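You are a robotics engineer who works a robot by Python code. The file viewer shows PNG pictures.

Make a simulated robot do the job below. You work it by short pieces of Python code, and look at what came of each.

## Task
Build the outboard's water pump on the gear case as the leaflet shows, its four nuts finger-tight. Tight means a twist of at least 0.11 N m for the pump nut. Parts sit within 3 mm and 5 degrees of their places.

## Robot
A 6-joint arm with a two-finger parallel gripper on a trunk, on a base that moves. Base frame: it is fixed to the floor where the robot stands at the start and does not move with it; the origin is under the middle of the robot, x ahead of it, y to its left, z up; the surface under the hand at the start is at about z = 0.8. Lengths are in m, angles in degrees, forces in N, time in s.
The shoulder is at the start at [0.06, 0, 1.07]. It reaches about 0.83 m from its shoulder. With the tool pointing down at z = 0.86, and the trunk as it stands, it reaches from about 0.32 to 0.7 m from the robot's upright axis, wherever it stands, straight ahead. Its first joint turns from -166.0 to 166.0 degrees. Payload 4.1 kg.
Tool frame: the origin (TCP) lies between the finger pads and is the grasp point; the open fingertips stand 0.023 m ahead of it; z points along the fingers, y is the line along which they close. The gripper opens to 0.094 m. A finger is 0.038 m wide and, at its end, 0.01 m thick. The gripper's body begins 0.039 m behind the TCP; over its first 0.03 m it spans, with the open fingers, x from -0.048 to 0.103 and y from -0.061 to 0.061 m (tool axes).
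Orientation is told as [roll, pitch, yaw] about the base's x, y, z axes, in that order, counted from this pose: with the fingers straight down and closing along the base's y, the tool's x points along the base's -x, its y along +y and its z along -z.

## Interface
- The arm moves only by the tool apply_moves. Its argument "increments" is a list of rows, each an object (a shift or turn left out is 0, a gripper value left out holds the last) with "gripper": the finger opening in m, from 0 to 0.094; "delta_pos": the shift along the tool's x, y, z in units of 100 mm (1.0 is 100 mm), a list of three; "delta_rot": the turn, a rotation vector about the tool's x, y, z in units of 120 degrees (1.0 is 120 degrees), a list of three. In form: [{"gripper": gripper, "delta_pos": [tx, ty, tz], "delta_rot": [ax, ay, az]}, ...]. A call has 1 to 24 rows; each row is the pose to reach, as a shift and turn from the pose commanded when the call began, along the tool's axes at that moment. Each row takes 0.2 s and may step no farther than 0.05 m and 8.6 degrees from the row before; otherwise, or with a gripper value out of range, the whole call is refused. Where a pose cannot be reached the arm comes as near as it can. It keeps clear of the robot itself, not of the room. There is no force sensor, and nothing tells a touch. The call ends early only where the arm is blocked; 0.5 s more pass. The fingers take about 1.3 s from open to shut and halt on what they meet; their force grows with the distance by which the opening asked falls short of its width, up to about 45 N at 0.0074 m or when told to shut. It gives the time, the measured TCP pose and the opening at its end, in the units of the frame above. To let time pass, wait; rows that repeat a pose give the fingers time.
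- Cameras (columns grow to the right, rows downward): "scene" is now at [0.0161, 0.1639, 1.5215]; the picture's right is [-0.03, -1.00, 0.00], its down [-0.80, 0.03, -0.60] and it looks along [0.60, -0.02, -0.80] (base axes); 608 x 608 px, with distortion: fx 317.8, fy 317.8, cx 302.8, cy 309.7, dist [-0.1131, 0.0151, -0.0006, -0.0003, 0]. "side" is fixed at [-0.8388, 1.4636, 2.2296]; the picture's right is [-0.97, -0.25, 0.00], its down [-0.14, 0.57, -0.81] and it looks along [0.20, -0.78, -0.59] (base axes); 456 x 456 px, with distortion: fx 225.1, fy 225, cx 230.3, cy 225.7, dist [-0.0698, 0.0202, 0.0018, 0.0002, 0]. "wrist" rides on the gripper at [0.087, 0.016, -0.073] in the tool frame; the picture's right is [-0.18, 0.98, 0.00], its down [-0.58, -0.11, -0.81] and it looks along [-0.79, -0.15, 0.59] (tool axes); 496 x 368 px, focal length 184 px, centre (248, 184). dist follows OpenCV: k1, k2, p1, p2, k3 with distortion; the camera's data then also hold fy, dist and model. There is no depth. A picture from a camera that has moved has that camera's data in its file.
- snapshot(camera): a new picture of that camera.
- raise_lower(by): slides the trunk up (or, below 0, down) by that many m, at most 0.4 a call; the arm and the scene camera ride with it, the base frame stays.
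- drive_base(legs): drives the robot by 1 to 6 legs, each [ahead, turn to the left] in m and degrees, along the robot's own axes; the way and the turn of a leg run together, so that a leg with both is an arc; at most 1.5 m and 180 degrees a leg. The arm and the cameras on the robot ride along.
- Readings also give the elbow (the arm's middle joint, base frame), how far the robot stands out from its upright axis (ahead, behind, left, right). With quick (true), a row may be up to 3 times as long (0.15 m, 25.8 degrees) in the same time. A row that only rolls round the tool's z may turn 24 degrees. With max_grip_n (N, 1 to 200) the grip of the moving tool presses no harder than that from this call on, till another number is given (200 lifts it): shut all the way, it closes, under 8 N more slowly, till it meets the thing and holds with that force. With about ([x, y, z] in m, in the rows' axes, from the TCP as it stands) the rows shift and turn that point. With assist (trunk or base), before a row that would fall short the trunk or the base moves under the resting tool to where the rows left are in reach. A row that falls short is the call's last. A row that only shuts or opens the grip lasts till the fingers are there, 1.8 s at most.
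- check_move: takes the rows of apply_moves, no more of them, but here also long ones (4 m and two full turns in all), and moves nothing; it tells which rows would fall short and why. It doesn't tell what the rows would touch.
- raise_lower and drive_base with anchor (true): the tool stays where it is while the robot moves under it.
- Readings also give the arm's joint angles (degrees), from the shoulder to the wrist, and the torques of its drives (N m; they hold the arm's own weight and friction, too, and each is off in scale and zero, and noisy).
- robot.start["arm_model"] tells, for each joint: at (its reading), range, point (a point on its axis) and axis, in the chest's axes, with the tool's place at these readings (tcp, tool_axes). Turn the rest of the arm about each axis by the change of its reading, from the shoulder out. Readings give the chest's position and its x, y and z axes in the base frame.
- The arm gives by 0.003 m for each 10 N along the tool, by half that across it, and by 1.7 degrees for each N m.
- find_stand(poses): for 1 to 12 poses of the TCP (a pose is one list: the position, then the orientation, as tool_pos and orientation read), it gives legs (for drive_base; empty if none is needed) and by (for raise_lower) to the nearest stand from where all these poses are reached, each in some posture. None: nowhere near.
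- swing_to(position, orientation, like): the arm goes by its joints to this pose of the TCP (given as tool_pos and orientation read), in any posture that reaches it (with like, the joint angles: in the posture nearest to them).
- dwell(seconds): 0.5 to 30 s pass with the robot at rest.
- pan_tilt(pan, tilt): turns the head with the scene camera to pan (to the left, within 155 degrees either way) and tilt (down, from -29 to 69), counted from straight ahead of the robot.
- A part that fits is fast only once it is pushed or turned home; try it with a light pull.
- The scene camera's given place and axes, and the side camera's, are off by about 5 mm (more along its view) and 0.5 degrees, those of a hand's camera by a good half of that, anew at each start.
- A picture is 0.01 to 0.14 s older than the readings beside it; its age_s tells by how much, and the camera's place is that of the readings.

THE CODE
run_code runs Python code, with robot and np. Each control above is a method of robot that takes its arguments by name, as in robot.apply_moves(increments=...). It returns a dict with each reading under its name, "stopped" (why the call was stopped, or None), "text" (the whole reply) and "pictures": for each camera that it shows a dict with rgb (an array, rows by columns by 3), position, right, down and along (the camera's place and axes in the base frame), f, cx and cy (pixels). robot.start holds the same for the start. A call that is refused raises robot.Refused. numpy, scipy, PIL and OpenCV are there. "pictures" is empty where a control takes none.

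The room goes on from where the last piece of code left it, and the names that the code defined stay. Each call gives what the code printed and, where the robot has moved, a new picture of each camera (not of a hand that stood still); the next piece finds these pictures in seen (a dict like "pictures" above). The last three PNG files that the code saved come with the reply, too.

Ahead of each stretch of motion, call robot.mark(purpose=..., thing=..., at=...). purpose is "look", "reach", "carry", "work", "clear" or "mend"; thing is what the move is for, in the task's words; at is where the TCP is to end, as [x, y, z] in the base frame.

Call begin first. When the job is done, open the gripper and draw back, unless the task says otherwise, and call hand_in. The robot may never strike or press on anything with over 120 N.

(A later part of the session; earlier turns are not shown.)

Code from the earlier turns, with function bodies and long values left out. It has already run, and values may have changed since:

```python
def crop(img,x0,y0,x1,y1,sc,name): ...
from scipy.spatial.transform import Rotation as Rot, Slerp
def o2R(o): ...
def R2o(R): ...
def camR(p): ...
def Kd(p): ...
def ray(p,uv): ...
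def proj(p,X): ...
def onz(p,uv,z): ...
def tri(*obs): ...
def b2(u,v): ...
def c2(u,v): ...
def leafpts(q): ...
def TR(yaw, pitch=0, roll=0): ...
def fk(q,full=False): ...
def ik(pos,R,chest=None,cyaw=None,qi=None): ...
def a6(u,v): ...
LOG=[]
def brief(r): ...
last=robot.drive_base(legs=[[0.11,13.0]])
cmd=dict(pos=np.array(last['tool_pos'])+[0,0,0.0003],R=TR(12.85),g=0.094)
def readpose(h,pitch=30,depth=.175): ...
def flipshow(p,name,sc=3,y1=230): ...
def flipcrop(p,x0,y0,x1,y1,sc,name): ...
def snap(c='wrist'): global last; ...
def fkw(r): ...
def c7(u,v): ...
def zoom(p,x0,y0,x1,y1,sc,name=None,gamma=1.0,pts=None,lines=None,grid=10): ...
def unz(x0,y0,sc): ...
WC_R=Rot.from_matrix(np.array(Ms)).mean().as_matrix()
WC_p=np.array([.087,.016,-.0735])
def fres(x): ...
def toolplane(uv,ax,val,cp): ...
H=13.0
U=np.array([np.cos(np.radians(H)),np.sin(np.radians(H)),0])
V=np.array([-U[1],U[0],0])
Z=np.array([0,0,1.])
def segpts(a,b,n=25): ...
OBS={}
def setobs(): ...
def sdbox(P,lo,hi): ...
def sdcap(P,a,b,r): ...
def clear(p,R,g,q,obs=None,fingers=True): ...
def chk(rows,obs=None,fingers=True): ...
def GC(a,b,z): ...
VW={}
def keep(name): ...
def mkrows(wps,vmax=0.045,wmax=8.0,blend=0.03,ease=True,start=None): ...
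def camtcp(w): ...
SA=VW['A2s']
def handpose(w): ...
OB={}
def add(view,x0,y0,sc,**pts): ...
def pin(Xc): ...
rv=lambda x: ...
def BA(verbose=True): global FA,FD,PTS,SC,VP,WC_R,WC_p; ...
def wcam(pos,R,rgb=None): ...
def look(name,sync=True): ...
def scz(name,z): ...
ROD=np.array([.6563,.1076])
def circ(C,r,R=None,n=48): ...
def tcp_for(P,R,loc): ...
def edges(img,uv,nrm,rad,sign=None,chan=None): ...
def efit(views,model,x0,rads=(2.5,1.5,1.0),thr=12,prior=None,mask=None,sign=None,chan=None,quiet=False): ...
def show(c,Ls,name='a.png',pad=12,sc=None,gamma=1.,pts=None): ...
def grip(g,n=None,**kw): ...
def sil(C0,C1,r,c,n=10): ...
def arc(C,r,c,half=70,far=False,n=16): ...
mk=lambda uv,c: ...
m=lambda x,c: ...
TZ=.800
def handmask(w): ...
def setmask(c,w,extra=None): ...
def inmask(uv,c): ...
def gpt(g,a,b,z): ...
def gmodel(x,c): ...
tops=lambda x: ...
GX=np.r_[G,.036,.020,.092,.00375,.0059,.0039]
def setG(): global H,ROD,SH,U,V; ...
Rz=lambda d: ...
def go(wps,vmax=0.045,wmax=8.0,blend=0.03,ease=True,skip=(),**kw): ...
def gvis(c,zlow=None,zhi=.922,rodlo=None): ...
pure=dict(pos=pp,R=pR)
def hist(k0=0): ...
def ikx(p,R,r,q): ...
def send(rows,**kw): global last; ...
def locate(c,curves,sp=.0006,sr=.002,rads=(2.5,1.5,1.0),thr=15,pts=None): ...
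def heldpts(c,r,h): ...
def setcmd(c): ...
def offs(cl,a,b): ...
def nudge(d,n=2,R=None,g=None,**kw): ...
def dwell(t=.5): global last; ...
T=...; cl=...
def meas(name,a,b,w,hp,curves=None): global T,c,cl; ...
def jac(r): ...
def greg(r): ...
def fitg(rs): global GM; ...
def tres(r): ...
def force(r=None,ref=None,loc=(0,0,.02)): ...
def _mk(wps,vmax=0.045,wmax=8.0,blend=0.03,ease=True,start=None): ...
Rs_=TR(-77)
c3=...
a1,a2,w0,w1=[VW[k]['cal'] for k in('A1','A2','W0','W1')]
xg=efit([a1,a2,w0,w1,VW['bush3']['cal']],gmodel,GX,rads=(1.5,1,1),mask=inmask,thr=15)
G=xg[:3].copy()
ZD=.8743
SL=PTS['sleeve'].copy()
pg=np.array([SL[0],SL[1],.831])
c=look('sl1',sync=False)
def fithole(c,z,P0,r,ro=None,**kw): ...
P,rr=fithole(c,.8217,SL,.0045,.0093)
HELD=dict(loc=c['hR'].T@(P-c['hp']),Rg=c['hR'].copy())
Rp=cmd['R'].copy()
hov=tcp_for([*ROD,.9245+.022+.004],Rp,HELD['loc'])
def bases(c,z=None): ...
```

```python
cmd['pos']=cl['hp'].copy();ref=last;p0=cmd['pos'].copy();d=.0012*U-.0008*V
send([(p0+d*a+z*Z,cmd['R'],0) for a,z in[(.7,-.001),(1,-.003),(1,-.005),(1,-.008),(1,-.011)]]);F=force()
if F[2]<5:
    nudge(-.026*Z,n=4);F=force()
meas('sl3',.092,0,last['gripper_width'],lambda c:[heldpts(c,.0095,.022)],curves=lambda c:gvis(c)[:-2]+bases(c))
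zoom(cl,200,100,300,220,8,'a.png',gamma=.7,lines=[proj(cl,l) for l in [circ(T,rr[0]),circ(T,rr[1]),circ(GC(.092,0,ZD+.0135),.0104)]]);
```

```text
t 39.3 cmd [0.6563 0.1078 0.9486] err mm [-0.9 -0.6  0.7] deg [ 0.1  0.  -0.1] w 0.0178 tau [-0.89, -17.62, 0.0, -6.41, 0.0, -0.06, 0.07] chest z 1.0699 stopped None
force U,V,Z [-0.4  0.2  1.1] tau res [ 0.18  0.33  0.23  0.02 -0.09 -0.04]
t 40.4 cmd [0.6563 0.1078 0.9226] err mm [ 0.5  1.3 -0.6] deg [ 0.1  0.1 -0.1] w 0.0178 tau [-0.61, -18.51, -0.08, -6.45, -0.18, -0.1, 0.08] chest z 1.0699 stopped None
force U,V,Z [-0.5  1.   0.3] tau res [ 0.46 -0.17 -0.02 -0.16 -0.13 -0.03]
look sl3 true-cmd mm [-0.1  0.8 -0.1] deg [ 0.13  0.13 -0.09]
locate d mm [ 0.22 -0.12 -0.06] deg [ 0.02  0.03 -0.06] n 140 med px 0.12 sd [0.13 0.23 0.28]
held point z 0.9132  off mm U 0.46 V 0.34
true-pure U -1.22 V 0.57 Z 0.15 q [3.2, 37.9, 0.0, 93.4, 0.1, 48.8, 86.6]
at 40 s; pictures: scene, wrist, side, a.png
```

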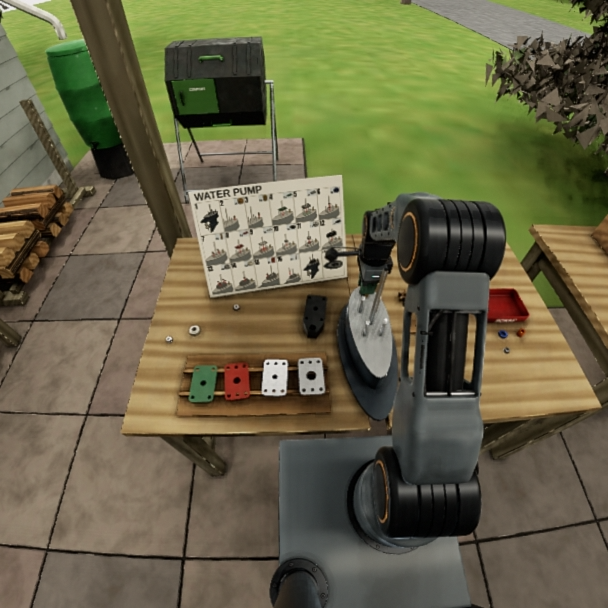

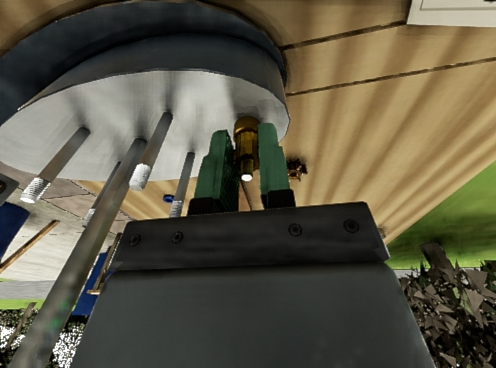

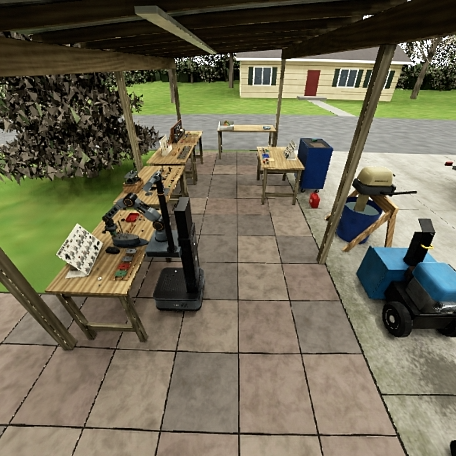

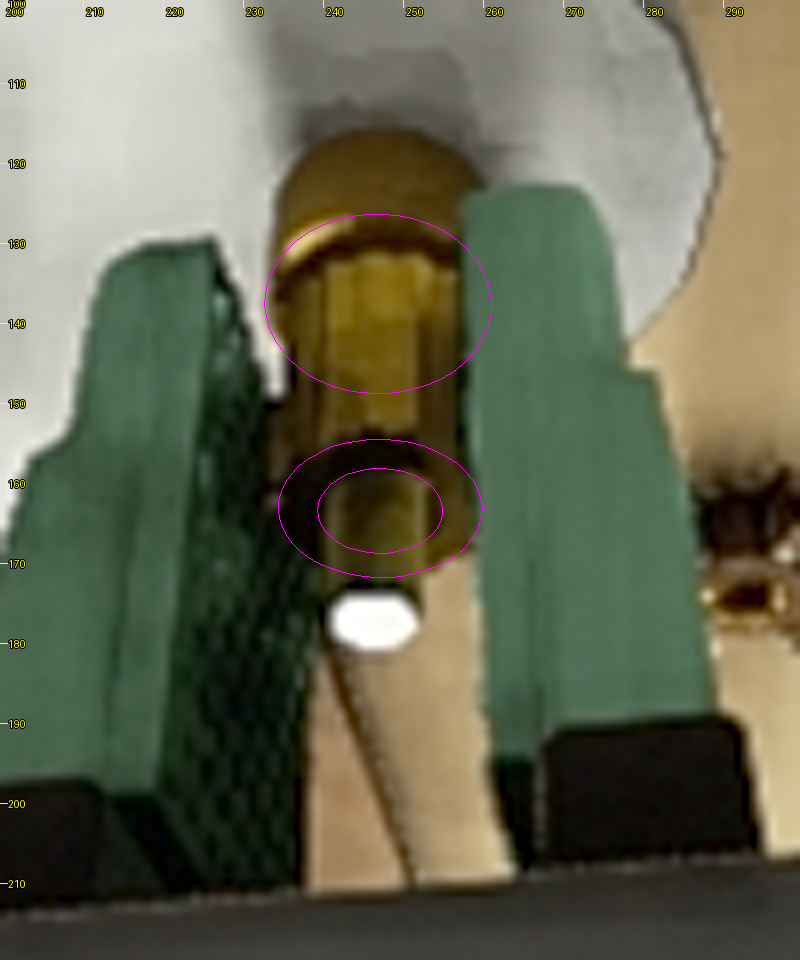

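```python
nudge(-.0062*Z,n=3);force()
meas('sl4',.092,0,last['gripper_width'],lambda c:[heldpts(c,.0095,.022)],curves=lambda c:gvis(c)[:-2]+bases(c))
SAs=VW['A1s']
# outline of the lug on the far side of the hand, from the head camera
for nm,cam,hp,hR,pts in [('A1',SAs,*VP['A1'],[(354.5,262.5),(356,252),(353,243),(349,271),(347.5,277),(350.5,258)])]:
    for uv in pts:
        o,v=ray(SC,uv);o=hR.T@(o-hp);v=hR.T@v
        print(uv,[(o+v*(y-o[1])/v[1]).round(3).tolist() for y in(-.045,-.02,0,.02)])
zoom(SA,335,160,430,280,9,'a.png',gamma=.55,pts=proj(SC,[VP['A2'][0]+VP['A2'][1]@np.array(v) for v in [(0,-.035,.023),(.027,-.045,-.039),(-.027,-.045,-.039),(-.048,0,-.069),(-.048,0,-.039),(.087,.016,-.073)]]));
```

```text
t 41.2 cmd [0.6563 0.1078 0.9164] err mm [-0.5  0.1  2.8] deg [ 0.1  0.  -0.1] w 0.0178 tau [0.66, -13.86, 0.13, -5.09, -0.55, -0.61, 0.1] chest z 1.0701 stopped None
force U,V,Z [-3.1  3.7  9.9] tau res [ 1.73  4.51  1.33 -0.53 -0.64 -0.01]
look sl4 true-cmd mm [0.6 0.3 3.3] deg [ 0.12  0.03 -0.08]
locate d mm [-1.08  0.27  0.64] deg [ 0.05  0.14 -0.11] n 142 med px 0.16 sd [0.14 0.24 0.29]
held point z 0.9112  off mm U -0.18 V 0.34
true-pure U -1.87 V 0.56 Z 4.30 q [3.3, 38.1, 0.0, 93.4, 0.2, 48.5, 86.5]
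(354.5, 262.5) [[-0.036, -0.045, -0.078], [-0.045, -0.02, -0.053], [-0.052, -0.0, -0.033], [-0.06, 0.02, -0.013]]
(356, 252) [[-0.035, -0.045, -0.107], [-0.044, -0.02, -0.084], [-0.051, 0.0, -0.065], [-0.059, 0.02, -0.046]]
(353, 243) [[-0.026, -0.045, -0.131], [-0.034, -0.02, -0.109], [-0.041, 0.0, -0.091], [-0.048, 0.02, -0.073]]
(349, 271) [[-0.027, -0.045, -0.055], [-0.036, -0.02, -0.028], [-0.043, 0.0, -0.007], [-0.05, 0.02, 0.014]]
(347.5, 277) [[-0.026, -0.045, -0.036], [-0.035, -0.02, -0.009], [-0.041, 0.0, 0.013], [-0.048, 0.02, 0.035]]
(350.5, 258) [[-0.025, -0.045, -0.092], [-0.034, -0.02, -0.068], [-0.041, -0.0, -0.048], [-0.048, 0.02, -0.029]]
at 41 s; pictures: scene, wrist, side, a.png
```

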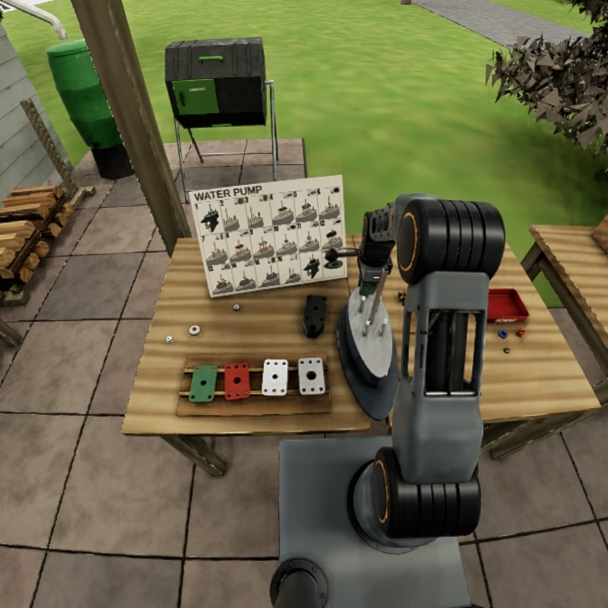

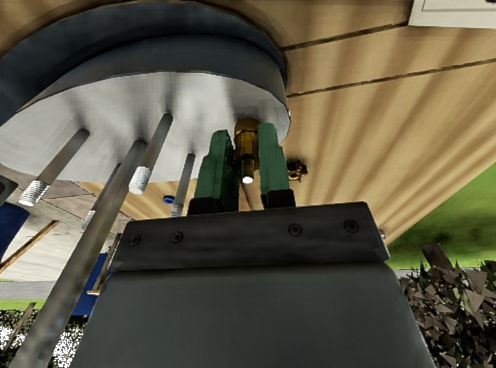

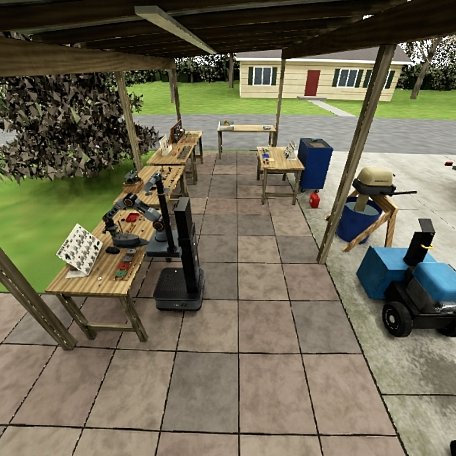

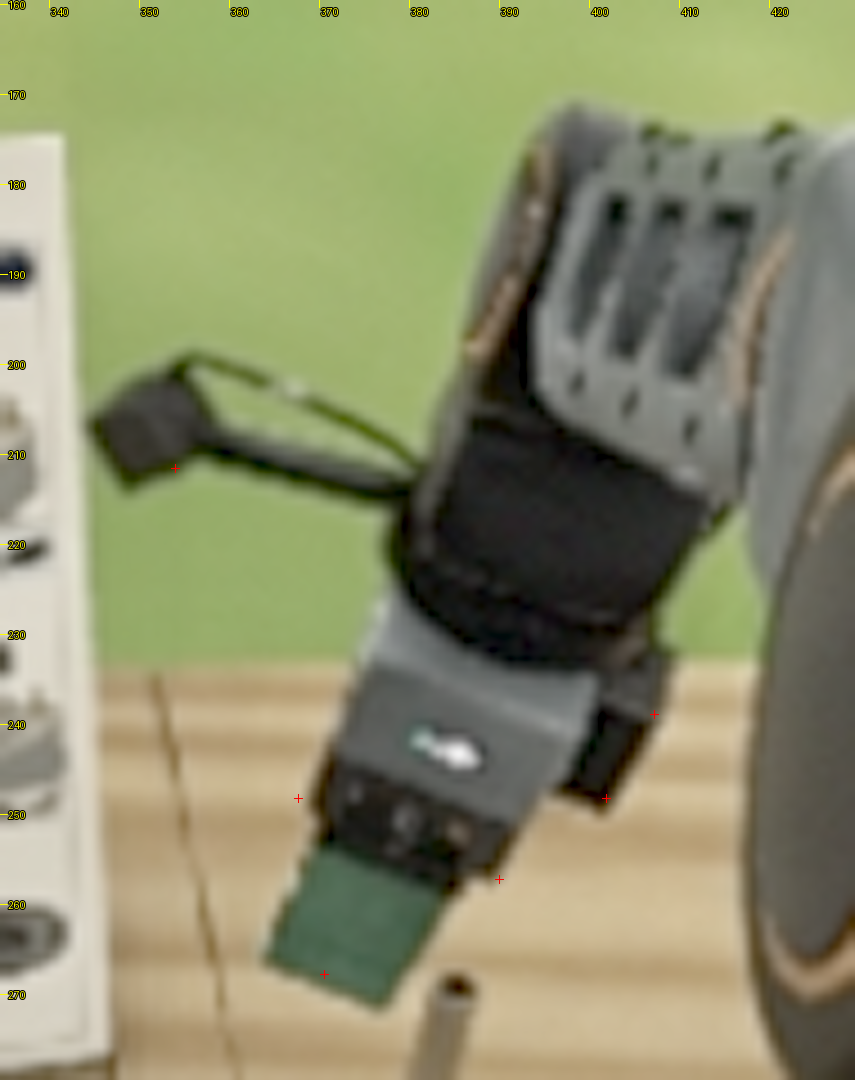

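```python
PL={}
for nm,pre,z in[('green','g',.8197),('red','r',.8195),('wear','w',.820),('base','b',.8327)]:
    Q=np.array([scz(pre+k,z) for k in('FL','FR','NL','NR')]);cen=Q.mean(0);d=Q[0]+Q[1]-Q[2]-Q[3];e=Q[0]+Q[2]-Q[1]-Q[3]
    PL[nm]=(cen,np.degrees(np.arctan2(d[1]/.072-e[0]/.072*.55,d[0]/.072+e[1]/.072*.55)));print(nm,cen,PL[nm][1],np.linalg.norm(d)/2,np.linalg.norm(e)/2)
FC=np.array([.019,0,.023])
def platepose(cen,yaw,th=40,ac=-.018,dip=.008):
    R=TR(yaw,th);return np.array(cen)+Rz(yaw)@[ac,0,-dip]-R@FC,R
ch=np.array(last['chest position']);hd=12.82;Uh=Rz(hd)@[1,0,0]
for back in(0,.06,.12):
  for dz in(-.1,0,.09):
    print('back',back,'dz',dz)
    for nm,(p,R) in [(k,platepose(*v)) for k,v in PL.items()]+[('top',platepose(GC(0,0,1.08),H)),('low',platepose(GC(0,0,.888),H))]:
        q,e=ik(p,R,chest=ch-back*Uh+dz*Z,cyaw=hd,qi=[-20,30,0,110,0,20,0]);print('   ',nm,q,e)
```

```text
green [0.3547 0.4626 0.8197] 12.089421316353812 0.0731269425223237 0.040005045462314745
red [0.3771 0.385  0.8195] 19.65376535581211 0.07338307149202423 0.039862202978149436
wear [0.4037 0.2969 0.82  ] 9.80775354931389 0.07157883847602033 0.039974047154551835
base [0.4176 0.2109 0.8327] 14.029565920085037 0.07221603094384678 0.03998181208342143
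back 0 dz -0.1
    green [-68.9  29.2   0.  113.9 114.9 -41.6 -57.8] 0.0
    red [-61.8  18.6   0.  132.6  95.  -31.9 -48.4] 0.0
    wear [-53.8  11.8   0.  143.6  90.  -32.6 -40.5] 0.0
    base [-39.1   4.1   0.  147.  -89.4  24.1 122.1] 48.8
    top [  5.6 -18.1   0.  121.1   5.8  37.2  -8.8] 0.0
    low [  5.6  -0.7   0.  141.3 -82.1  -3.5  77.9] 0.0
back 0 dz 0
    green [-68.9  44.1   0.  111.6 100.5 -37.8 -39.1] 0.0
    red [-61.8  37.2   0.  129.9  70.3 -34.  -19.1] 0.0
    wear [-53.8  33.9   0.  140.6  62.8 -37.2  -7.7] 0.0
    base [-39.6  31.8   0.  147.   43.2 -37.8  -4.3] 38.2
    top [  5.6 -12.5   0.  134.   10.8  18.9 -14.5] 0.0
    low [  5.6  18.7   0.  143.1  -9.4 -22.    4.5] 0.0
back 0 dz 0.09
    green [-68.9  58.9   0.  104.8  89.9 -37.  -25.8] 0.0
    red [-61.8  54.6   0.  122.6  57.8 -38.4  -3.7] 0.0
    wear [-53.8  53.6   0.  132.6  51.2 -43.6   7.5] 0.0
    base [-38.5  52.6   0.  145.8  28.2 -55.5  13.4] 0.0
    top [  5.6  -1.    0.  141.2 -89.1  -3.5  84.9] 0.0
    low [  5.6  38.9   0.  138.8  -5.7 -37.7   0.3] 0.0
back 0.06 dz -0.1
    green [-61.6  32.5   0.  108.  -65.7  38.6 115.6] 0.0
    red [-53.4  22.5   0.  125.9  93.1 -27.8 -54.6] 0.0
    wear [-44.9  16.5   0.  135.9  86.8 -28.5 -46. ] 0.0
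    base [-29.9   6.4   0.  147.   63.6 -20.2 -39.3] 5.4
    top [  4.6  -6.9   0.  111.    4.8  36.1  -7.3] 0.0
    low [  4.6   8.7   0.  129.7  59.5   3.3 -62.9] 0.0
back 0.06 dz 0
    green [-61.6  46.6   0.  105.7  99.2 -35.2 -45.6] 0.0
    red [-53.4  39.5   0.  123.4  67.1 -30.4 -25. ] 0.0
    wear [-44.9  36.    0.  133.2  59.6 -33.6 -14.6] 0.0
    base [-29.8  29.8   0.  145.9  31.4 -36.2  -3.5] 0.0
    top [  4.6  -1.5   0.  123.1   8.9  18.7 -11.9] 0.0
    low [  4.6  24.8   0.  131.2 -10.3 -16.2   6.5] 0.0
back 0.06 dz 0.09
    green [-61.6  60.8   0.   99.   88.3 -34.7 -32.4] 0.0
    red [-53.4  55.8   0.  116.4  54.4 -35.   -9.9] 0.0
    wear [-44.9  54.1   0.  125.7  48.1 -39.8  -0.3] 0.0
    base [-29.8  51.    0.  138.1  24.4 -48.1   5.8] 0.0
    top [  4.6   8.4   0.  129.6  54.4   3.5 -57.7] 0.0
    low [  4.6  41.7   0.  127.4  -5.9 -29.1   1.7] 0.0
back 0.12 dz -0.1
    green [-55.1  36.7   0.  100.3 -64.1  36.3 107.4] 0.0
    red [-46.4  27.3   0.  117.5 -84.7  24.3 116.6] 0.0
    wear [-38.1  22.    0.  126.6  88.  -25.  -54.1] 0.0
    base [-24.2  13.    0.  137.8  60.4 -16.7 -41.4] 0.0
    top [ 3.9  3.9  0.  99.3  4.  36.9 -6.1] 0.0
    low [  3.9  17.6   0.  117.2  24.3   5.8 -27.1] 0.0
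back 0.12 dz 0
    green [-55.2  50.    0.   98.  100.8 -32.8 -54.2] 0.0
    red [-46.4  42.7   0.  115.1  67.6 -26.3 -32.9] 0.0
    wear [-38.1  39.1   0.  124.1  60.1 -29.2 -22.9] 0.0
    base [-24.1  32.8   0.  135.8  30.3 -29.8  -8.9] 0.0
    top [  3.9   8.7   0.  111.    6.9  20.4  -9.3] 0.0
    low [  3.9  31.2   0.  118.6 -13.9 -10.   10.8] 0.0
back 0.12 dz 0.09
    green [-55.2  63.6   0.   91.2  90.  -32.2 -41.5] 0.0
    red [-46.4  57.9   0.  108.3  53.9 -30.5 -17.4] 0.0
    wear [-38.1  55.6   0.  117.1  47.8 -34.8  -8.5] 0.0
    base [-24.1  51.3   0.  128.9  22.8 -40.2   0.1] 0.0
    top [  3.9  17.4   0.  117.1  23.1   6.1 -25.8] 0.0
    low [  3.9  45.8   0.  115.1  -6.7 -21.    3.4] 0.0
at 41 s; pictures: none, as the robot has not moved
```

```python
for back in(.06,.09,.12):
  for dz in(-.2,-.27):
    print('back',back,'dz',dz)
    for nm,(p,R) in [(k,platepose(*v)) for k,v in PL.items()]+[('top',platepose(GC(0,0,1.085),H)),('low',platepose(GC(0,0,.888),H)),('blue2',(np.array([.6506,-.3036,.828]),TR(-30,15))),('bluetop',(GC(0,0,1.095),TR(0,15))),('bluetop0',(GC(0,0,1.095),TR(0,0)))]:
        q,e=ik(p,R,chest=ch-back*Uh+dz*Z,cyaw=hd,qi=[-20,10,0,110,-20,40,20]);print('   ',nm,q,e)
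```

```text
back 0.06 dz -0.2
    green [-61.6  21.4   0.  105.  -52.3  46.   97.5] 0.0
    red [-53.3   8.9   0.  122.6 -59.   33.   93.3] 0.0
    wear [-44.9   1.    0.  132.2 -61.1  33.   96.9] 0.0
    base [-29.8 -12.2   0.  143.  -55.6  21.9  76.3] 0.0
    top [ 4.6 -6.6  0.  92.9  3.5 53.9 -5.5] 0.0
    low [  4.6  -2.2   0.  122.4   8.3  20.1 -11.2] 0.0
    blue2 [42.9 45.8  0.  61.   0.  58.2 -0.1] 0.0
    bluetop [ 2.3 11.1  0.  68.5 -2.7 85.6 10.3] 0.0
    bluetop0 [  3.4  22.1   0.   52.1  -0.  105.8   9.5] 0.0
back 0.06 dz -0.27
    green [-61.6  16.    0.   99.6 -45.4  53.1  86.9] 0.0
    red [-53.3   2.4   0.  117.  -46.   40.4  77.1] 0.0
    wear [-44.9  -6.3   0.  126.3 -46.8  40.9  79.1] 0.0
    base [-29.8 -19.5   0.  135.7 -35.1  32.4  53.4] 0.0
    top [ 4.6 -2.9  0.  76.7  3.1 66.3 -4.7] 0.0
    low [  4.6  -6.2   0.  114.1   5.3  32.3  -7.9] 0.0
    blue2 [42.9 44.1  0.  52.   0.  68.9 -0.1] 0.0
    bluetop [  2.3  18.7   0.   45.   -2.8 101.5   9.6] 0.0
    bluetop0 [  3.4  25.3   0.   36.9  -0.  115.    9.4] 23.6
back 0.09 dz -0.2
    green [-58.2  23.8   0.  101.3 -51.6  44.6  93.8] 0.0
    red [-49.7  11.8   0.  118.7 -57.7  31.1  89. ] 0.0
    wear [-41.2   4.6   0.  128.  -60.6  31.   93.4] 0.0
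    base [-26.7  -7.2   0.  138.3 -54.8  19.8  73.2] 0.0
    top [ 4.2 -1.1  0.  87.1  3.2 54.1 -5. ] 0.0
    low [  4.2   3.    0.  116.5   7.4  20.7 -10. ] 0.0
    blue2 [40.9 51.7  0.  50.5 -0.5 62.8  2. ] 0.0
    bluetop [ 2.2 17.8  0.  59.5 -2.7 88.  10.4] 0.0
    bluetop0 [  3.2  31.5   0.   37.5  -0.  111.    9.7] 0.0
back 0.09 dz -0.27
    green [-58.2  18.6   0.   96.  -44.6  51.7  83.3] 0.0
    red [-49.7   5.6   0.  113.2 -44.5  38.6  73. ] 0.0
    wear [-41.2  -2.3   0.  122.2 -45.8  38.7  75.5] 0.0
    base [-26.7 -14.3   0.  131.4 -33.6  30.   50. ] 0.0
    top [ 4.2  2.9  0.  70.3  2.8 66.9 -4.2] 0.0
    low [  4.2  -0.8   0.  108.4   4.8  32.5  -7.2] 0.0
    blue2 [40.9 51.7  0.  38.8 -0.5 74.6  1.9] 0.0
    bluetop [  2.2  30.    0.   27.1  -2.9 108.2   9.4] 0.0
    bluetop0 [  3.2  30.2   0.   30.6  -0.  115.    9.7] 37.0
back 0.12 dz -0.2
    green [-55.1  26.4   0.   97.2 -50.5  43.6  89.9] 0.0
    red [-46.4  15.    0.  114.3 -55.8  29.7  84.3] 0.0
    wear [-38.1   8.3   0.  123.3 -59.2  29.4  89.4] 0.0
    base [-24.1  -2.3   0.  133.3 -52.8  18.3  69.2] 0.0
    top [ 3.9  4.6  0.  80.7  2.9 54.8 -4.6] 0.0
    low [  3.9   8.2   0.  110.3   6.5  21.7  -8.9] 0.0
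    blue2 [39.1 60.1  0.  35.2 -1.  69.7  3.9] 0.0
    bluetop [ 2.  25.6  0.  48.  -2.8 91.7 10.3] 0.0
    bluetop0 [  3.   40.2   0.   23.7  -0.  115.    9.8] 10.5
back 0.12 dz -0.27
    green [-55.1  21.5   0.   91.8 -43.5  50.6  79.6] 0.0
    red [-46.4   9.    0.  108.9 -42.7  37.2  68.6] 0.0
    wear [-38.1   1.7   0.  117.7 -44.5  37.1  71.8] 0.0
    base [-24.1  -9.1   0.  126.7 -31.8  28.4  46.5] 0.0
    top [ 3.9  9.1  0.  62.7  2.6 68.3 -3.8] 0.0
    low [  3.9   4.5   0.  102.3   4.4  33.3  -6.5] 0.0
    blue2 [39.1 65.8  0.  12.8 -1.  86.   3.6] 4.4
    bluetop [  2.   39.1   0.   12.8  -3.  112.1   9.2] 14.3
    bluetop0 [  3.   34.8   0.   24.7  -0.  115.    9.8] 52.5
at 41 s; pictures: none, as the robot has not moved
```

```python
def chyaw(r): return np.degrees(np.arctan2(r['chest axes'][0][1],r['chest axes'][0][0]))
def rebase(r,anchor=False):
    global last
    old=last;last=r;dy=0 if anchor else chyaw(r)-chyaw(old)
    off=np.array(old['tool_pos'])-pure['pos']
    pure['R']=Rz(dy)@pure['R'];pure['pos']=np.array(r['tool_pos'])-off
    cmd['pos']=np.array(r['tool_pos']);cmd['R']=Rz(dy)@cmd['R']
    print('t',r['time'],'tool',r['tool_pos'],r['orientation'],'cmd ori',R2o(cmd['R']).round(2),'chest',r['chest position'],round(chyaw(r),2),'q',r['joint angles'],'stopped',r['stopped'])
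robot.mark(purpose='clear',thing='knurled sleeve',at=list(cmd['pos']+.045*Z))
grip(.034)
cen,yw=PL['green'];pv=cen+.035*U+.095*Z
robot.mark(purpose='reach',thing='green gasket',at=list(platepose(cen,yw)[0]))
OBS['rod']=(segpts([*ROD,ZD],[*ROD,.911],10),.0105)
p0=cmd['pos'].copy()
go([(p0+.05*Z,None,.034),(np.array([.625,.2,.975]),TR(-60,0),.072),(pv+.09*Uh,TR(yw,5),.072)],skip=('rod',))
rebase(robot.drive_base(legs=[[-0.09,0]]))
rebase(robot.raise_lower(by=-0.22,anchor=True),True)
c=look('g0',sync='pos')
def plate(x,z,L=.046,W=.029,rc=.0075,rh=.0052,mid=False,outline=True):
    g=x[:3];Ls=[circ(gpt(g,0,0,z),rc,n=24)]+[circ(gpt(g,i*.036,j*.02,z),rh,n=20) for i in(1,-1) for j in(1,-1)]
    if mid: Ls+=[circ(gpt(g,i*.036,0,z),rh,n=20) for i in(1,-1)]
    if outline:
        Ls+=[np.linspace(gpt(g,-L+.008,j*W,z),gpt(g,L-.008,j*W,z),24) for j in(1,-1)]+[np.linspace(gpt(g,i*L,-W+.008,z),gpt(g,i*L,W-.008,z),14) for i in(1,-1)]
    return Ls
show(c,plate([*cen[:2],np.radians(yw)],.8197),'a.png');
```

```text
t 42.1 cmd [0.6563 0.1078 0.9164] err mm [-0.2  0.1 -0.7] deg [ 0.1  0.  -0.1] w 0.0338 tau [-1.35, -18.77, -0.15, -6.09, -0.01, -0.03, 0.14] chest z 1.0697 stopped None
rows 17 ik 0 q end [-44.5  46.7   0.   78.8  -4.6  51.   48. ] max step 4.9 clear {'shaft': (0.0354, 'finger', 2), 'studs': (0.0067, 'finger', 2)}
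t 45.8 cmd [0.4766 0.4902 0.9147] err mm [ 1.2 -1.  -1.9] deg [-0.1  0.2 -0.3] w 0.0718 tau [-1.6, -20.43, -0.19, -7.04, -0.01, -0.06, 0.15] chest z 1.0698 stopped None
t 47.4 tool [0.388, 0.4705, 0.9145] [0.0, -4.8, 11.9] cmd ori [ 0.   -5.   12.17] chest [0.0192, -0.0065, 1.0698] 12.9 q [-44.5, 46.9, 0.0, 78.5, -4.5, 51.2, 48.1] stopped None
t 51.2 tool [0.3888, 0.4719, 0.9159] [0.0, -4.9, 11.8] cmd ori [ 0.   -5.   12.17] chest [0.0201, -0.0062, 0.8511] 12.88 q [-44.5, 35.2, 0.0, 59.9, -3.6, 81.5, 45.9] stopped None
look g0 true-cmd mm [-0.2 -0.8 -0.1] deg [-0.01  0.09 -0.3 ]
show a.png origin 158 0 sc 6
at 51 s; pictures: scene, wrist, side, a.png
```

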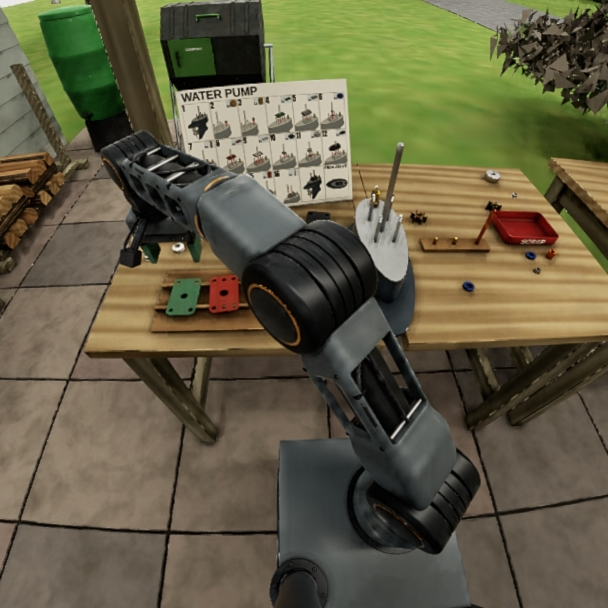

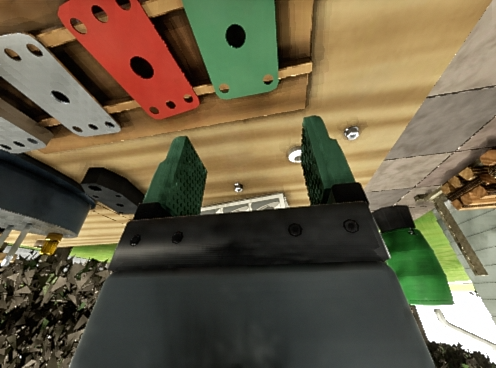

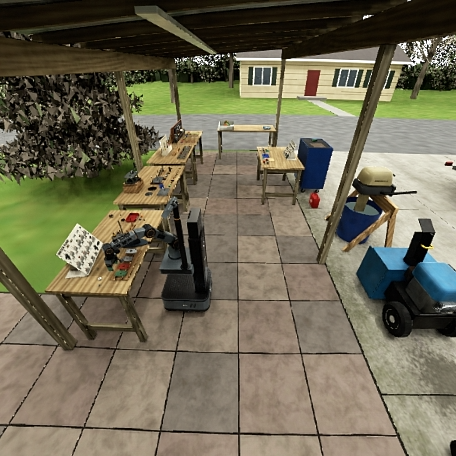

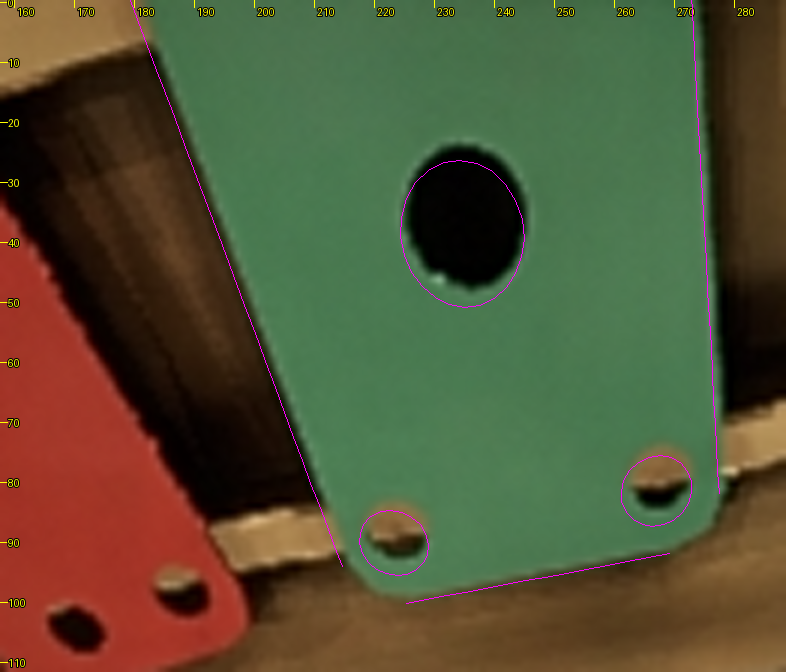

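```python
g0=c;setmask(g0,.072);sl0=VW['sl0']['cal'];setmask(sl0,.042)
PF={}
def fitplate(nm,views,x0,mid,chan=None,rads=(3.5,2,1.2,1),prior=None):
    m=lambda x,c:plate(x,x[3],x[4],x[5],x[6],x[7],mid)
    def mk(uv,c): return inmask(uv,c)
    def model(x,c):
        return m(x,c)
    x=efit(views,model,x0,rads=rads,mask=mk,chan=chan,prior=prior);print(nm,'yaw',np.degrees(x[2]));PF[nm]=x;return x
x=fitplate('green',[g0,sl0],[cen[0]-.0015,cen[1],np.radians(yw),.8197,.046,.029,.0075,.005],False,chan=[-1,1,0])
cen,yw=PL['red'];xr=fitplate('red',[g0,sl0],[*cen[:2],np.radians(yw),.8197,.046,.029,.010,.005],True,chan=[1,-1,0])
cen,yw=PL['wear'];xw=fitplate('wear',[g0,w0],[*cen[:2],np.radians(yw),.820,.046,.029,.007,.005],True)
cen,yw=PL['base'];xb=fitplate('base',[a1,a2,w0],[*cen[:2],np.radians(yw),.8327,.046,.029,.012,.005],True)
Ls=[l for k in PF for l in plate(PF[k],*PF[k][3:],mid=k!='green')]
zoom(g0,0,0,320,170,5,'a.png',lines=[proj(g0,l) for l in Ls]);show(a1,plate(xb,*xb[3:],mid=True),'b.png');
```

```text
fit [0.35314, 0.46304, 0.21118, 0.81835, 0.04751, 0.02937, 0.00676, 0.00421] n 128 med px 0.17 sd mm [0.07 0.05 1.9  0.1  0.11 0.06 0.07 0.06]
green yaw 12.099579091913458
fit [0.37619, 0.38453, 0.34882, 0.81846, 0.04733, 0.02876, 0.00811, 0.00398] n 345 med px 0.24 sd mm [0.04 0.05 1.29 0.04 0.08 0.07 0.08 0.04]
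red yaw 19.985872138335342
fit [0.40296, 0.29656, 0.17079, 0.81869, 0.04731, 0.02933, 0.00645, 0.00431] n 199 med px 0.14 sd mm [0.09 0.15 1.42 0.14 0.1  0.08 0.11 0.04]
wear yaw 9.785671437572878
fit [0.41745, 0.21068, 0.24533, 0.8331, 0.04722, 0.02924, 0.01206, 0.00419] n 460 med px 0.11 sd mm [0.05 0.03 0.87 0.05 0.07 0.05 0.05 0.03]
base yaw 14.05665140201946
show b.png origin 0 0 sc 6
at 51 s; pictures: a.png, b.png
```

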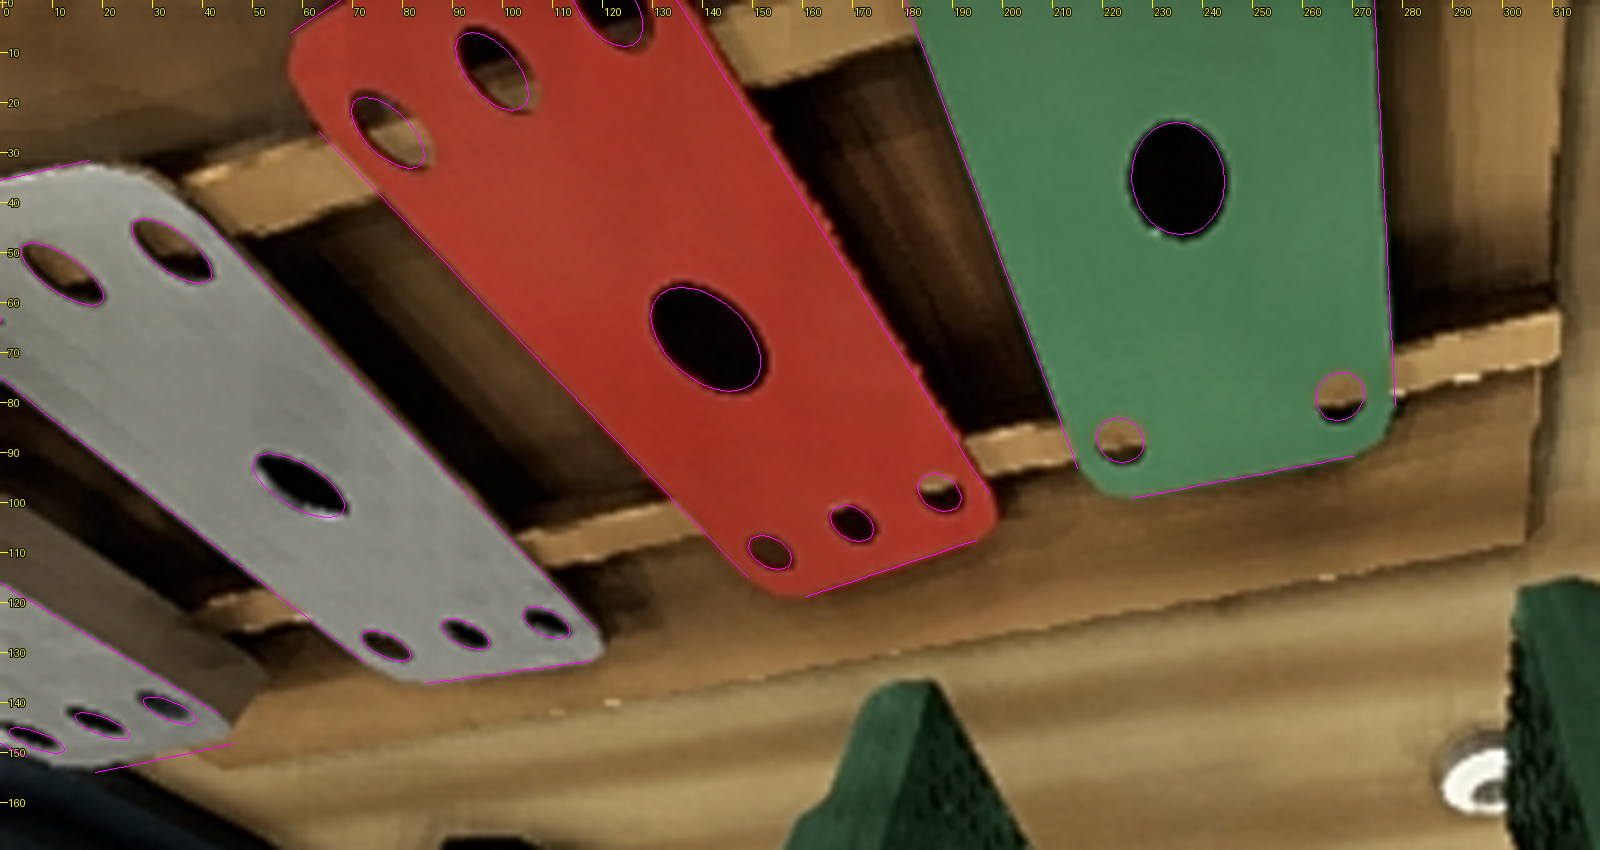

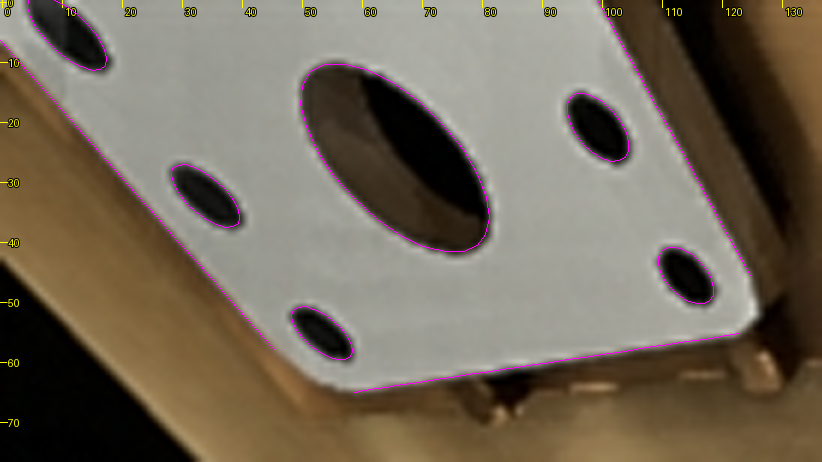

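```python
def rel(P,x): d=np.array(P)[:2]-x[:2];h=x[2];return np.array([d[0]*np.cos(h)+d[1]*np.sin(h),-d[0]*np.sin(h)+d[1]*np.cos(h)])
railN=[onz(g0,uv,.817) for uv in[(151,17),(181,7),(48,46.5),(73,38)]];railN0=[onz(g0,uv,.817) for uv in[(38,35),(65,28)]];railF=[onz(g0,uv,.817) for uv in[(193,87),(210,84),(280,70),(310,62)]]
for k in PF: print(k,'near rail inner',[rel(p,PF[k]).round(4).tolist() for p in railN],'outer',rel(railN0[0],PF[k]),'far',rel(railF[1],PF[k]),rel(railF[3],PF[k]))
for k,o in[('green','red'),('red','wear'),('wear','base'),('base','wear')]:
    print(k,o,[rel(gpt(PF[o],a,b,0),PF[k]).round(4).tolist() for a in(-.04,.04) for b in(.0295,-.0295)])
print('rack top',tri((g0,(305,108)),(SC,unz(155,285,8)(262,562))),tri((a1,(170,55)),(a2,(102.5,63.5))))
```

```text
green near rail inner [[-0.0211, -0.0538], [-0.0218, -0.0313], [-0.0208, -0.1407], [-0.0215, -0.1171]] outer [-0.0279 -0.1399] far [ 0.031  -0.0313] [0.0298 0.0555]
red near rail inner [[-0.0231, 0.0313], [-0.0207, 0.0537], [-0.0347, -0.0549], [-0.0322, -0.0314]] outer [-0.0417 -0.0531] far [0.0315 0.0464] [0.0423 0.1326]
wear near rail inner [[-0.0397, 0.118], [-0.0413, 0.1404], [-0.0359, 0.0311], [-0.0376, 0.0547]] outer [-0.0431  0.0316] far [0.0114 0.1425] [0.0067 0.2292]
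base near rail inner [[-0.024, 0.2074], [-0.024, 0.2299], [-0.0266, 0.1205], [-0.0266, 0.1441]] outer [-0.0338  0.1216] far [0.0288 0.2281] [0.0306 0.3149]
green red [[-0.0376, -0.0579], [-0.0295, -0.1163], [0.0417, -0.0469], [0.0498, -0.1053]]
red wear [[-0.0391, -0.0557], [-0.0495, -0.1138], [0.0397, -0.0699], [0.0292, -0.1279]]
wear base [[-0.0424, -0.0607], [-0.038, -0.1195], [0.0374, -0.0547], [0.0418, -0.1135]]
base wear [[-0.0309, 0.1192], [-0.0353, 0.0604], [0.0489, 0.1133], [0.0445, 0.0544]]
rack top (array([0.4281, 0.5396, 0.7982]), array([0.0003, 0.0003])) (array([0.5032, 0.1861, 0.8031]), array([0.0009, 0.0009]))
at 51 s; pictures: none, as the robot has not moved
```

```python
def tooltri(*obs):
    A=np.zeros((3,3));b=np.zeros(3);rs=[]
    for (hp,hR),uv in obs:
        o,v=ray(SC,uv);o=hR.T@(o-hp);v=hR.T@v;M=np.eye(3)-np.outer(v,v);A+=M;b+=M@o;rs.append((o,M))
    X=np.linalg.solve(A,b);return X.round(4),np.array([np.linalg.norm(M@(X-o)) for o,M in rs]).round(4)
print('lug low',tooltri((VP['A1'],(354.6,262.6)),(VP['A2'],(401.7,249.8))))
print('lug mid',tooltri((VP['A1'],(356.2,251.5)),(VP['A2'],(407.7,239))))
print('rail',tooltri((VP['A1'],(347.8,277)),(VP['A2'],(388.6,257.5))))
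print('tip -x',tooltri((VP['A1'],(340,294.7)),(VP['A2'],(376.7,271.7))),'tip +x',tooltri((VP['A1'],(325.2,295)),(VP['A2'],(363.6,266.5))))
print('cam low',tooltri((VP['A1'],(287.2,253.7)),(VP['A2'],(348.8,214.3))),'cam out',tooltri((VP['A1'],(280,248.7)),(VP['A2'],(344.3,206.5))))
for uv in [(287.2,253.7),(280,248.7),(281,241.5)]:
    o,v=ray(SC,uv);hp,hR=VP['A1'];o=hR.T@(o-hp);v=hR.T@v;print(uv,[(o+v*(y-o[1])/v[1]).round(3).tolist() for y in(0.004,.017,.03)])
```

```text
lug low (array([-0.0472, -0.0136, -0.046 ]), array([0.0005, 0.0005]))
lug mid (array([-0.0459, -0.0153, -0.0807]), array([0.0001, 0.0001]))
rail (array([-0.0237, -0.0521, -0.0435]), array([0.0006, 0.0006]))
tip -x (array([-0.0149, -0.0478,  0.0161]), array([0.0011, 0.0011])) tip +x (array([ 0.0171, -0.0372,  0.026 ]), array([0.0003, 0.0003]))
cam low (array([ 0.0967,  0.0195, -0.0578]), array([0.0001, 0.0001])) cam out (array([ 0.112 ,  0.0172, -0.0756]), array([0.0002, 0.0002]))
(287.2, 253.7) [[0.098, 0.004, -0.072], [0.097, 0.017, -0.06], [0.096, 0.03, -0.048]]
(280, 248.7) [[0.112, 0.004, -0.087], [0.112, 0.017, -0.076], [0.111, 0.03, -0.064]]
(281, 241.5) [[0.109, 0.004, -0.106], [0.109, 0.017, -0.095], [0.108, 0.03, -0.084]]
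at 51 s; pictures: none, as the robot has not moved
```

```python
def clear(p,R,g,q,obs=None,fingers=True):
    C=np.array(last['chest axes']).T;_,_,J=fk(q,True);J=np.array(last['chest position'])+J@C.T
    out={}
    for k,(P,r) in (OBS if obs is None else obs).items():
        T=(P-p)@R
        d={'rail':sdbox(T,(-.027,-.046,-.058),(.027,.046,-.039)),'body':sdbox(T,(-.028,-.048,-.095),(.028,.048,-.055)),'lug':sdbox(T,(-.048,-.015,-.085),(-.02,.015,-.045)),
           'cam':sdcap(T,(.097,.018,-.078),(.097,.018,-.078),.02),'strut':sdcap(T,(.092,.017,-.078),(.03,0,-.09),.007),
           'neck':sdcap(T,(0,0,-.125),(0,0,-.177),.04),'wrist':sdcap(P,J[5],J[5],.056),'fore':sdcap(P,J[4],J[5],.046),'elbow':sdcap(P,J[3],J[4],.06),'upper':sdcap(P,J[1],J[3],.06)}
        if fingers:
            Ta=T.copy();Ta[:,1]=abs(Ta[:,1])
            d['finger']=np.minimum(sdbox(Ta,(-.019,g/2,.005),(.019,g/2+.010,.023)),sdbox(Ta,(-.02,g/2,-.039),(.02,g/2+.015,.005)))
        kk=min(d,key=lambda a:d[a].min());out[k]=(round(float(d[kk].min()-r),4),kk)
    low=min((p+R@np.array(v))[2] for v in[(.019,g/2+.01,.023),(.019,-g/2-.01,.023),(-.019,g/2+.01,.023),(-.019,-g/2-.01,.023),(.097,.019,-.058),(.112,.017,-.076),(-.048,0,-.046)])
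    if obs is None or 'shaft' in obs: out['bench']=(round(float(min(low,J[5][2]-.056)-TZ),4),'hand')
    return out
dk=[onz(SC,unz(335,255,9)(*uv),ZD) for uv in[(400,1106),(245,278),(125,480),(515,740)]];print([rel(p,G).round(3) for p in dk])
OBS['deck']=(np.array([GC(a,b,ZD) for a in np.arange(-.16,.13,.004) for b in np.arange(-.06,.061,.004) if ((a+.015)/.142)**2+(b/.06)**2<1]),0)
def plobs(x,z): return (np.array([gpt(x,a,b,z) for a in np.linspace(-.047,.047,20) for b in np.linspace(-.0295,.0295,13)]),0)
for k in PF: OBS[k]=plobs(PF[k],PF[k][3])
HO=np.r_[PTS['hC'][:2],np.arctan2(*(PTS['hC']-PTS['hG'])[1::-1])];print('housing yaw',np.degrees(HO[2]))
OBS['housing']=(np.array([gpt(HO,a,b,.830) for a in np.linspace(-.08,.047,24) for b in np.linspace(-.029,.029,9)]),0)
x=PF['green'];TH=42
pg,Rg=platepose([*x[:2],.817],np.degrees(x[2]),TH,-.0135,.007);print(pg)
robot.mark(purpose='reach',thing='green gasket',at=list(pg))
go([(pg+.024*Z,Rg,.072)]);c=look('g1',sync='pos');setmask(c,.072)
zoom(c,60,40,400,215,4,'a.png',lines=[proj(c,l) for k in('green','red') for l in plate(PF[k],*PF[k][3:],mid=k!='green')]);
```

```text
[array([-0.15 ,  0.003]), array([0.124, 0.001]), array([0.048, 0.048]), array([-0.044, -0.048])]
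housing yaw 2.3490128896847406
[0.3387 0.4599 0.8398]
rows 9 ik 0 q end [-58.5  20.2   0.   99.7 -50.5  48.2  90.3] max step 11.2 clear {'green': (0.017, 'finger', 8), 'red': (0.0178, 'finger', 8), 'bench': (0.034, 'hand', 8)}
t 53.4 cmd [0.3387 0.4599 0.8638] err mm [ 0.1 -0.   0.4] deg [-0.1  0.1 -0.2] w 0.0718 tau [-1.26, -14.73, 0.07, -7.74, -0.51, 0.14, 0.03] chest z 0.8511 stopped None
look g1 true-cmd mm [-0.3  0.3 -0.2] deg [-0.06  0.09 -0.16]
at 53 s; pictures: scene, wrist, side, a.png
```

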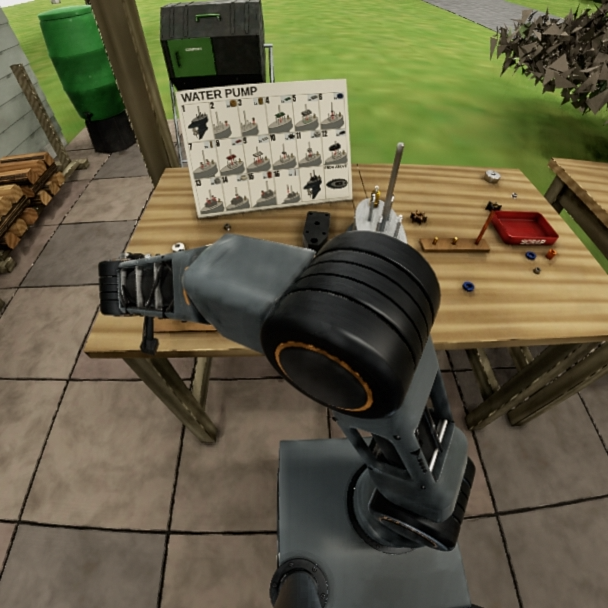

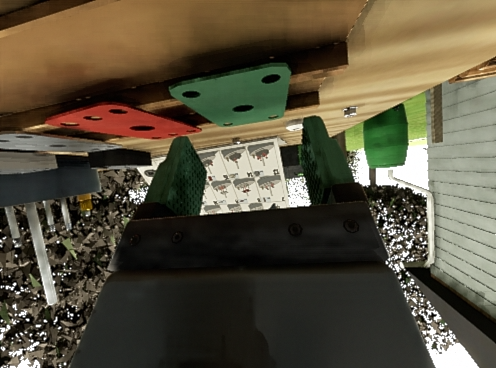

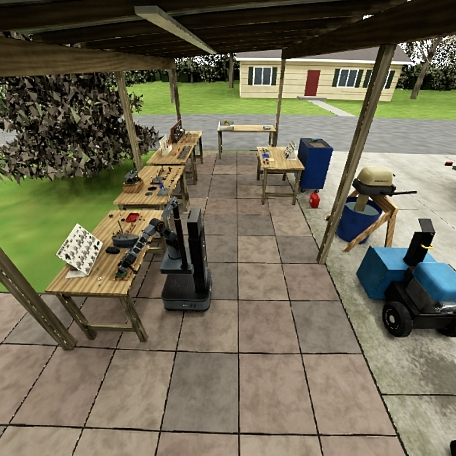

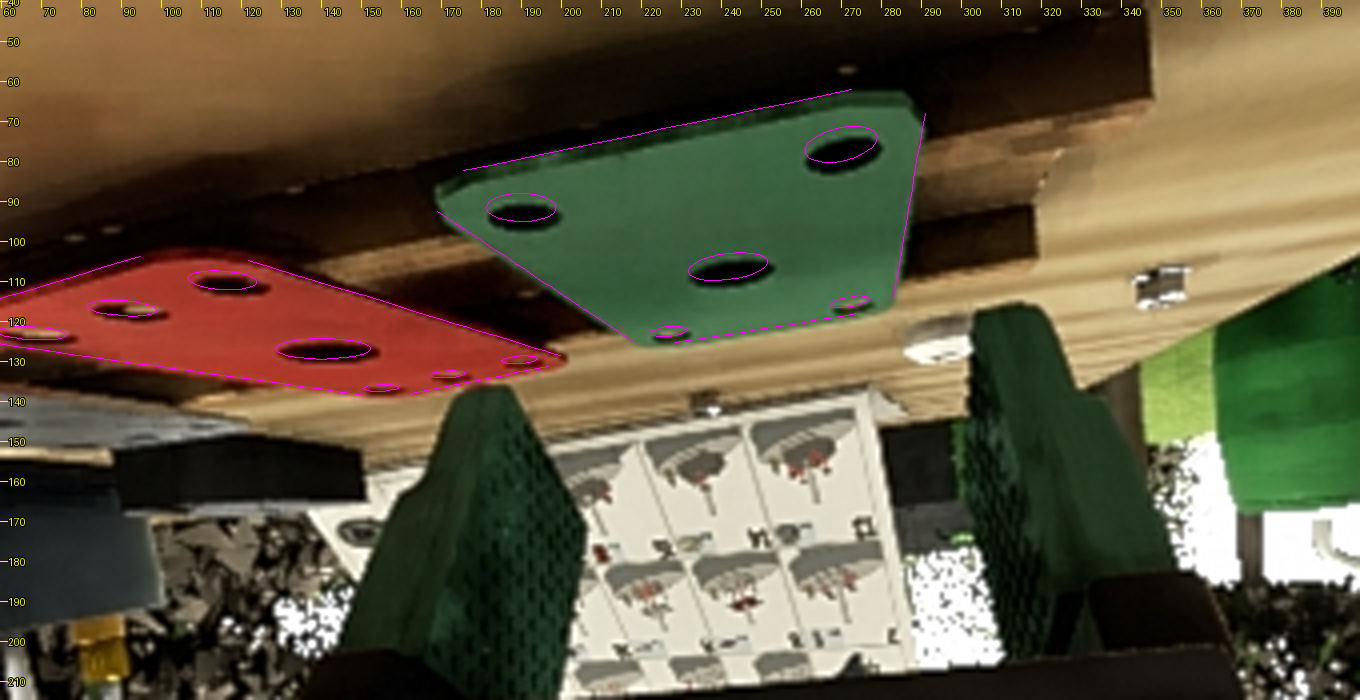

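```python
def pmodel(nm,x=None):
    x=PF[nm] if x is None else x;L=plate(x,*x[3:],mid=nm!='green');return L[:-1]   # without the near end, whose two edges merge
def fitpose(c,curves,p0,R0_,sp=.003,sr=.03,rads=(3,2,1.2,1),chan=None,thr=12):
    """pose of a rigid thing (curves in its own frame) in the base frame"""
    m=lambda x,c:[np.array(p0)+x[:3]+L@(rv(x[3:])@R0_).T for L in curves]
    x=efit([c],m,np.zeros(6),rads=rads,mask=inmask,prior=np.r_[np.ones(3)*sp,np.ones(3)*sr],chan=chan,thr=thr)
    return np.array(p0)+x[:3],rv(x[3:])@R0_
def pcurves(nm): x=PF[nm];return plate([0,0,0],0,*x[4:],mid=nm!='green')[:-1]
P,Rr=fitpose(c,pcurves('green'),[*x[:2],x[3]],Rz(np.degrees(x[2])),sr=np.array([.003,.003,.02]),chan=[-1,1,0]);print(P,Rot.from_matrix(Rr).as_euler('xyz',degrees=True))
show(c,[P+L@Rr.T for L in pcurves('green')],'a.png')
```

```text
fit [0.00097, 0.00038, 0.00076, -0.00139, 0.00265, 0.00359] n 127 med px 0.27 sd mm [0.21 0.07 0.07 1.78 1.29 2.51]
[0.3541 0.4634 0.8191] [-0.0456  0.1653 12.3054]
show a.png origin 159 59 sc 6
at 53 s; pictures: a.png
```

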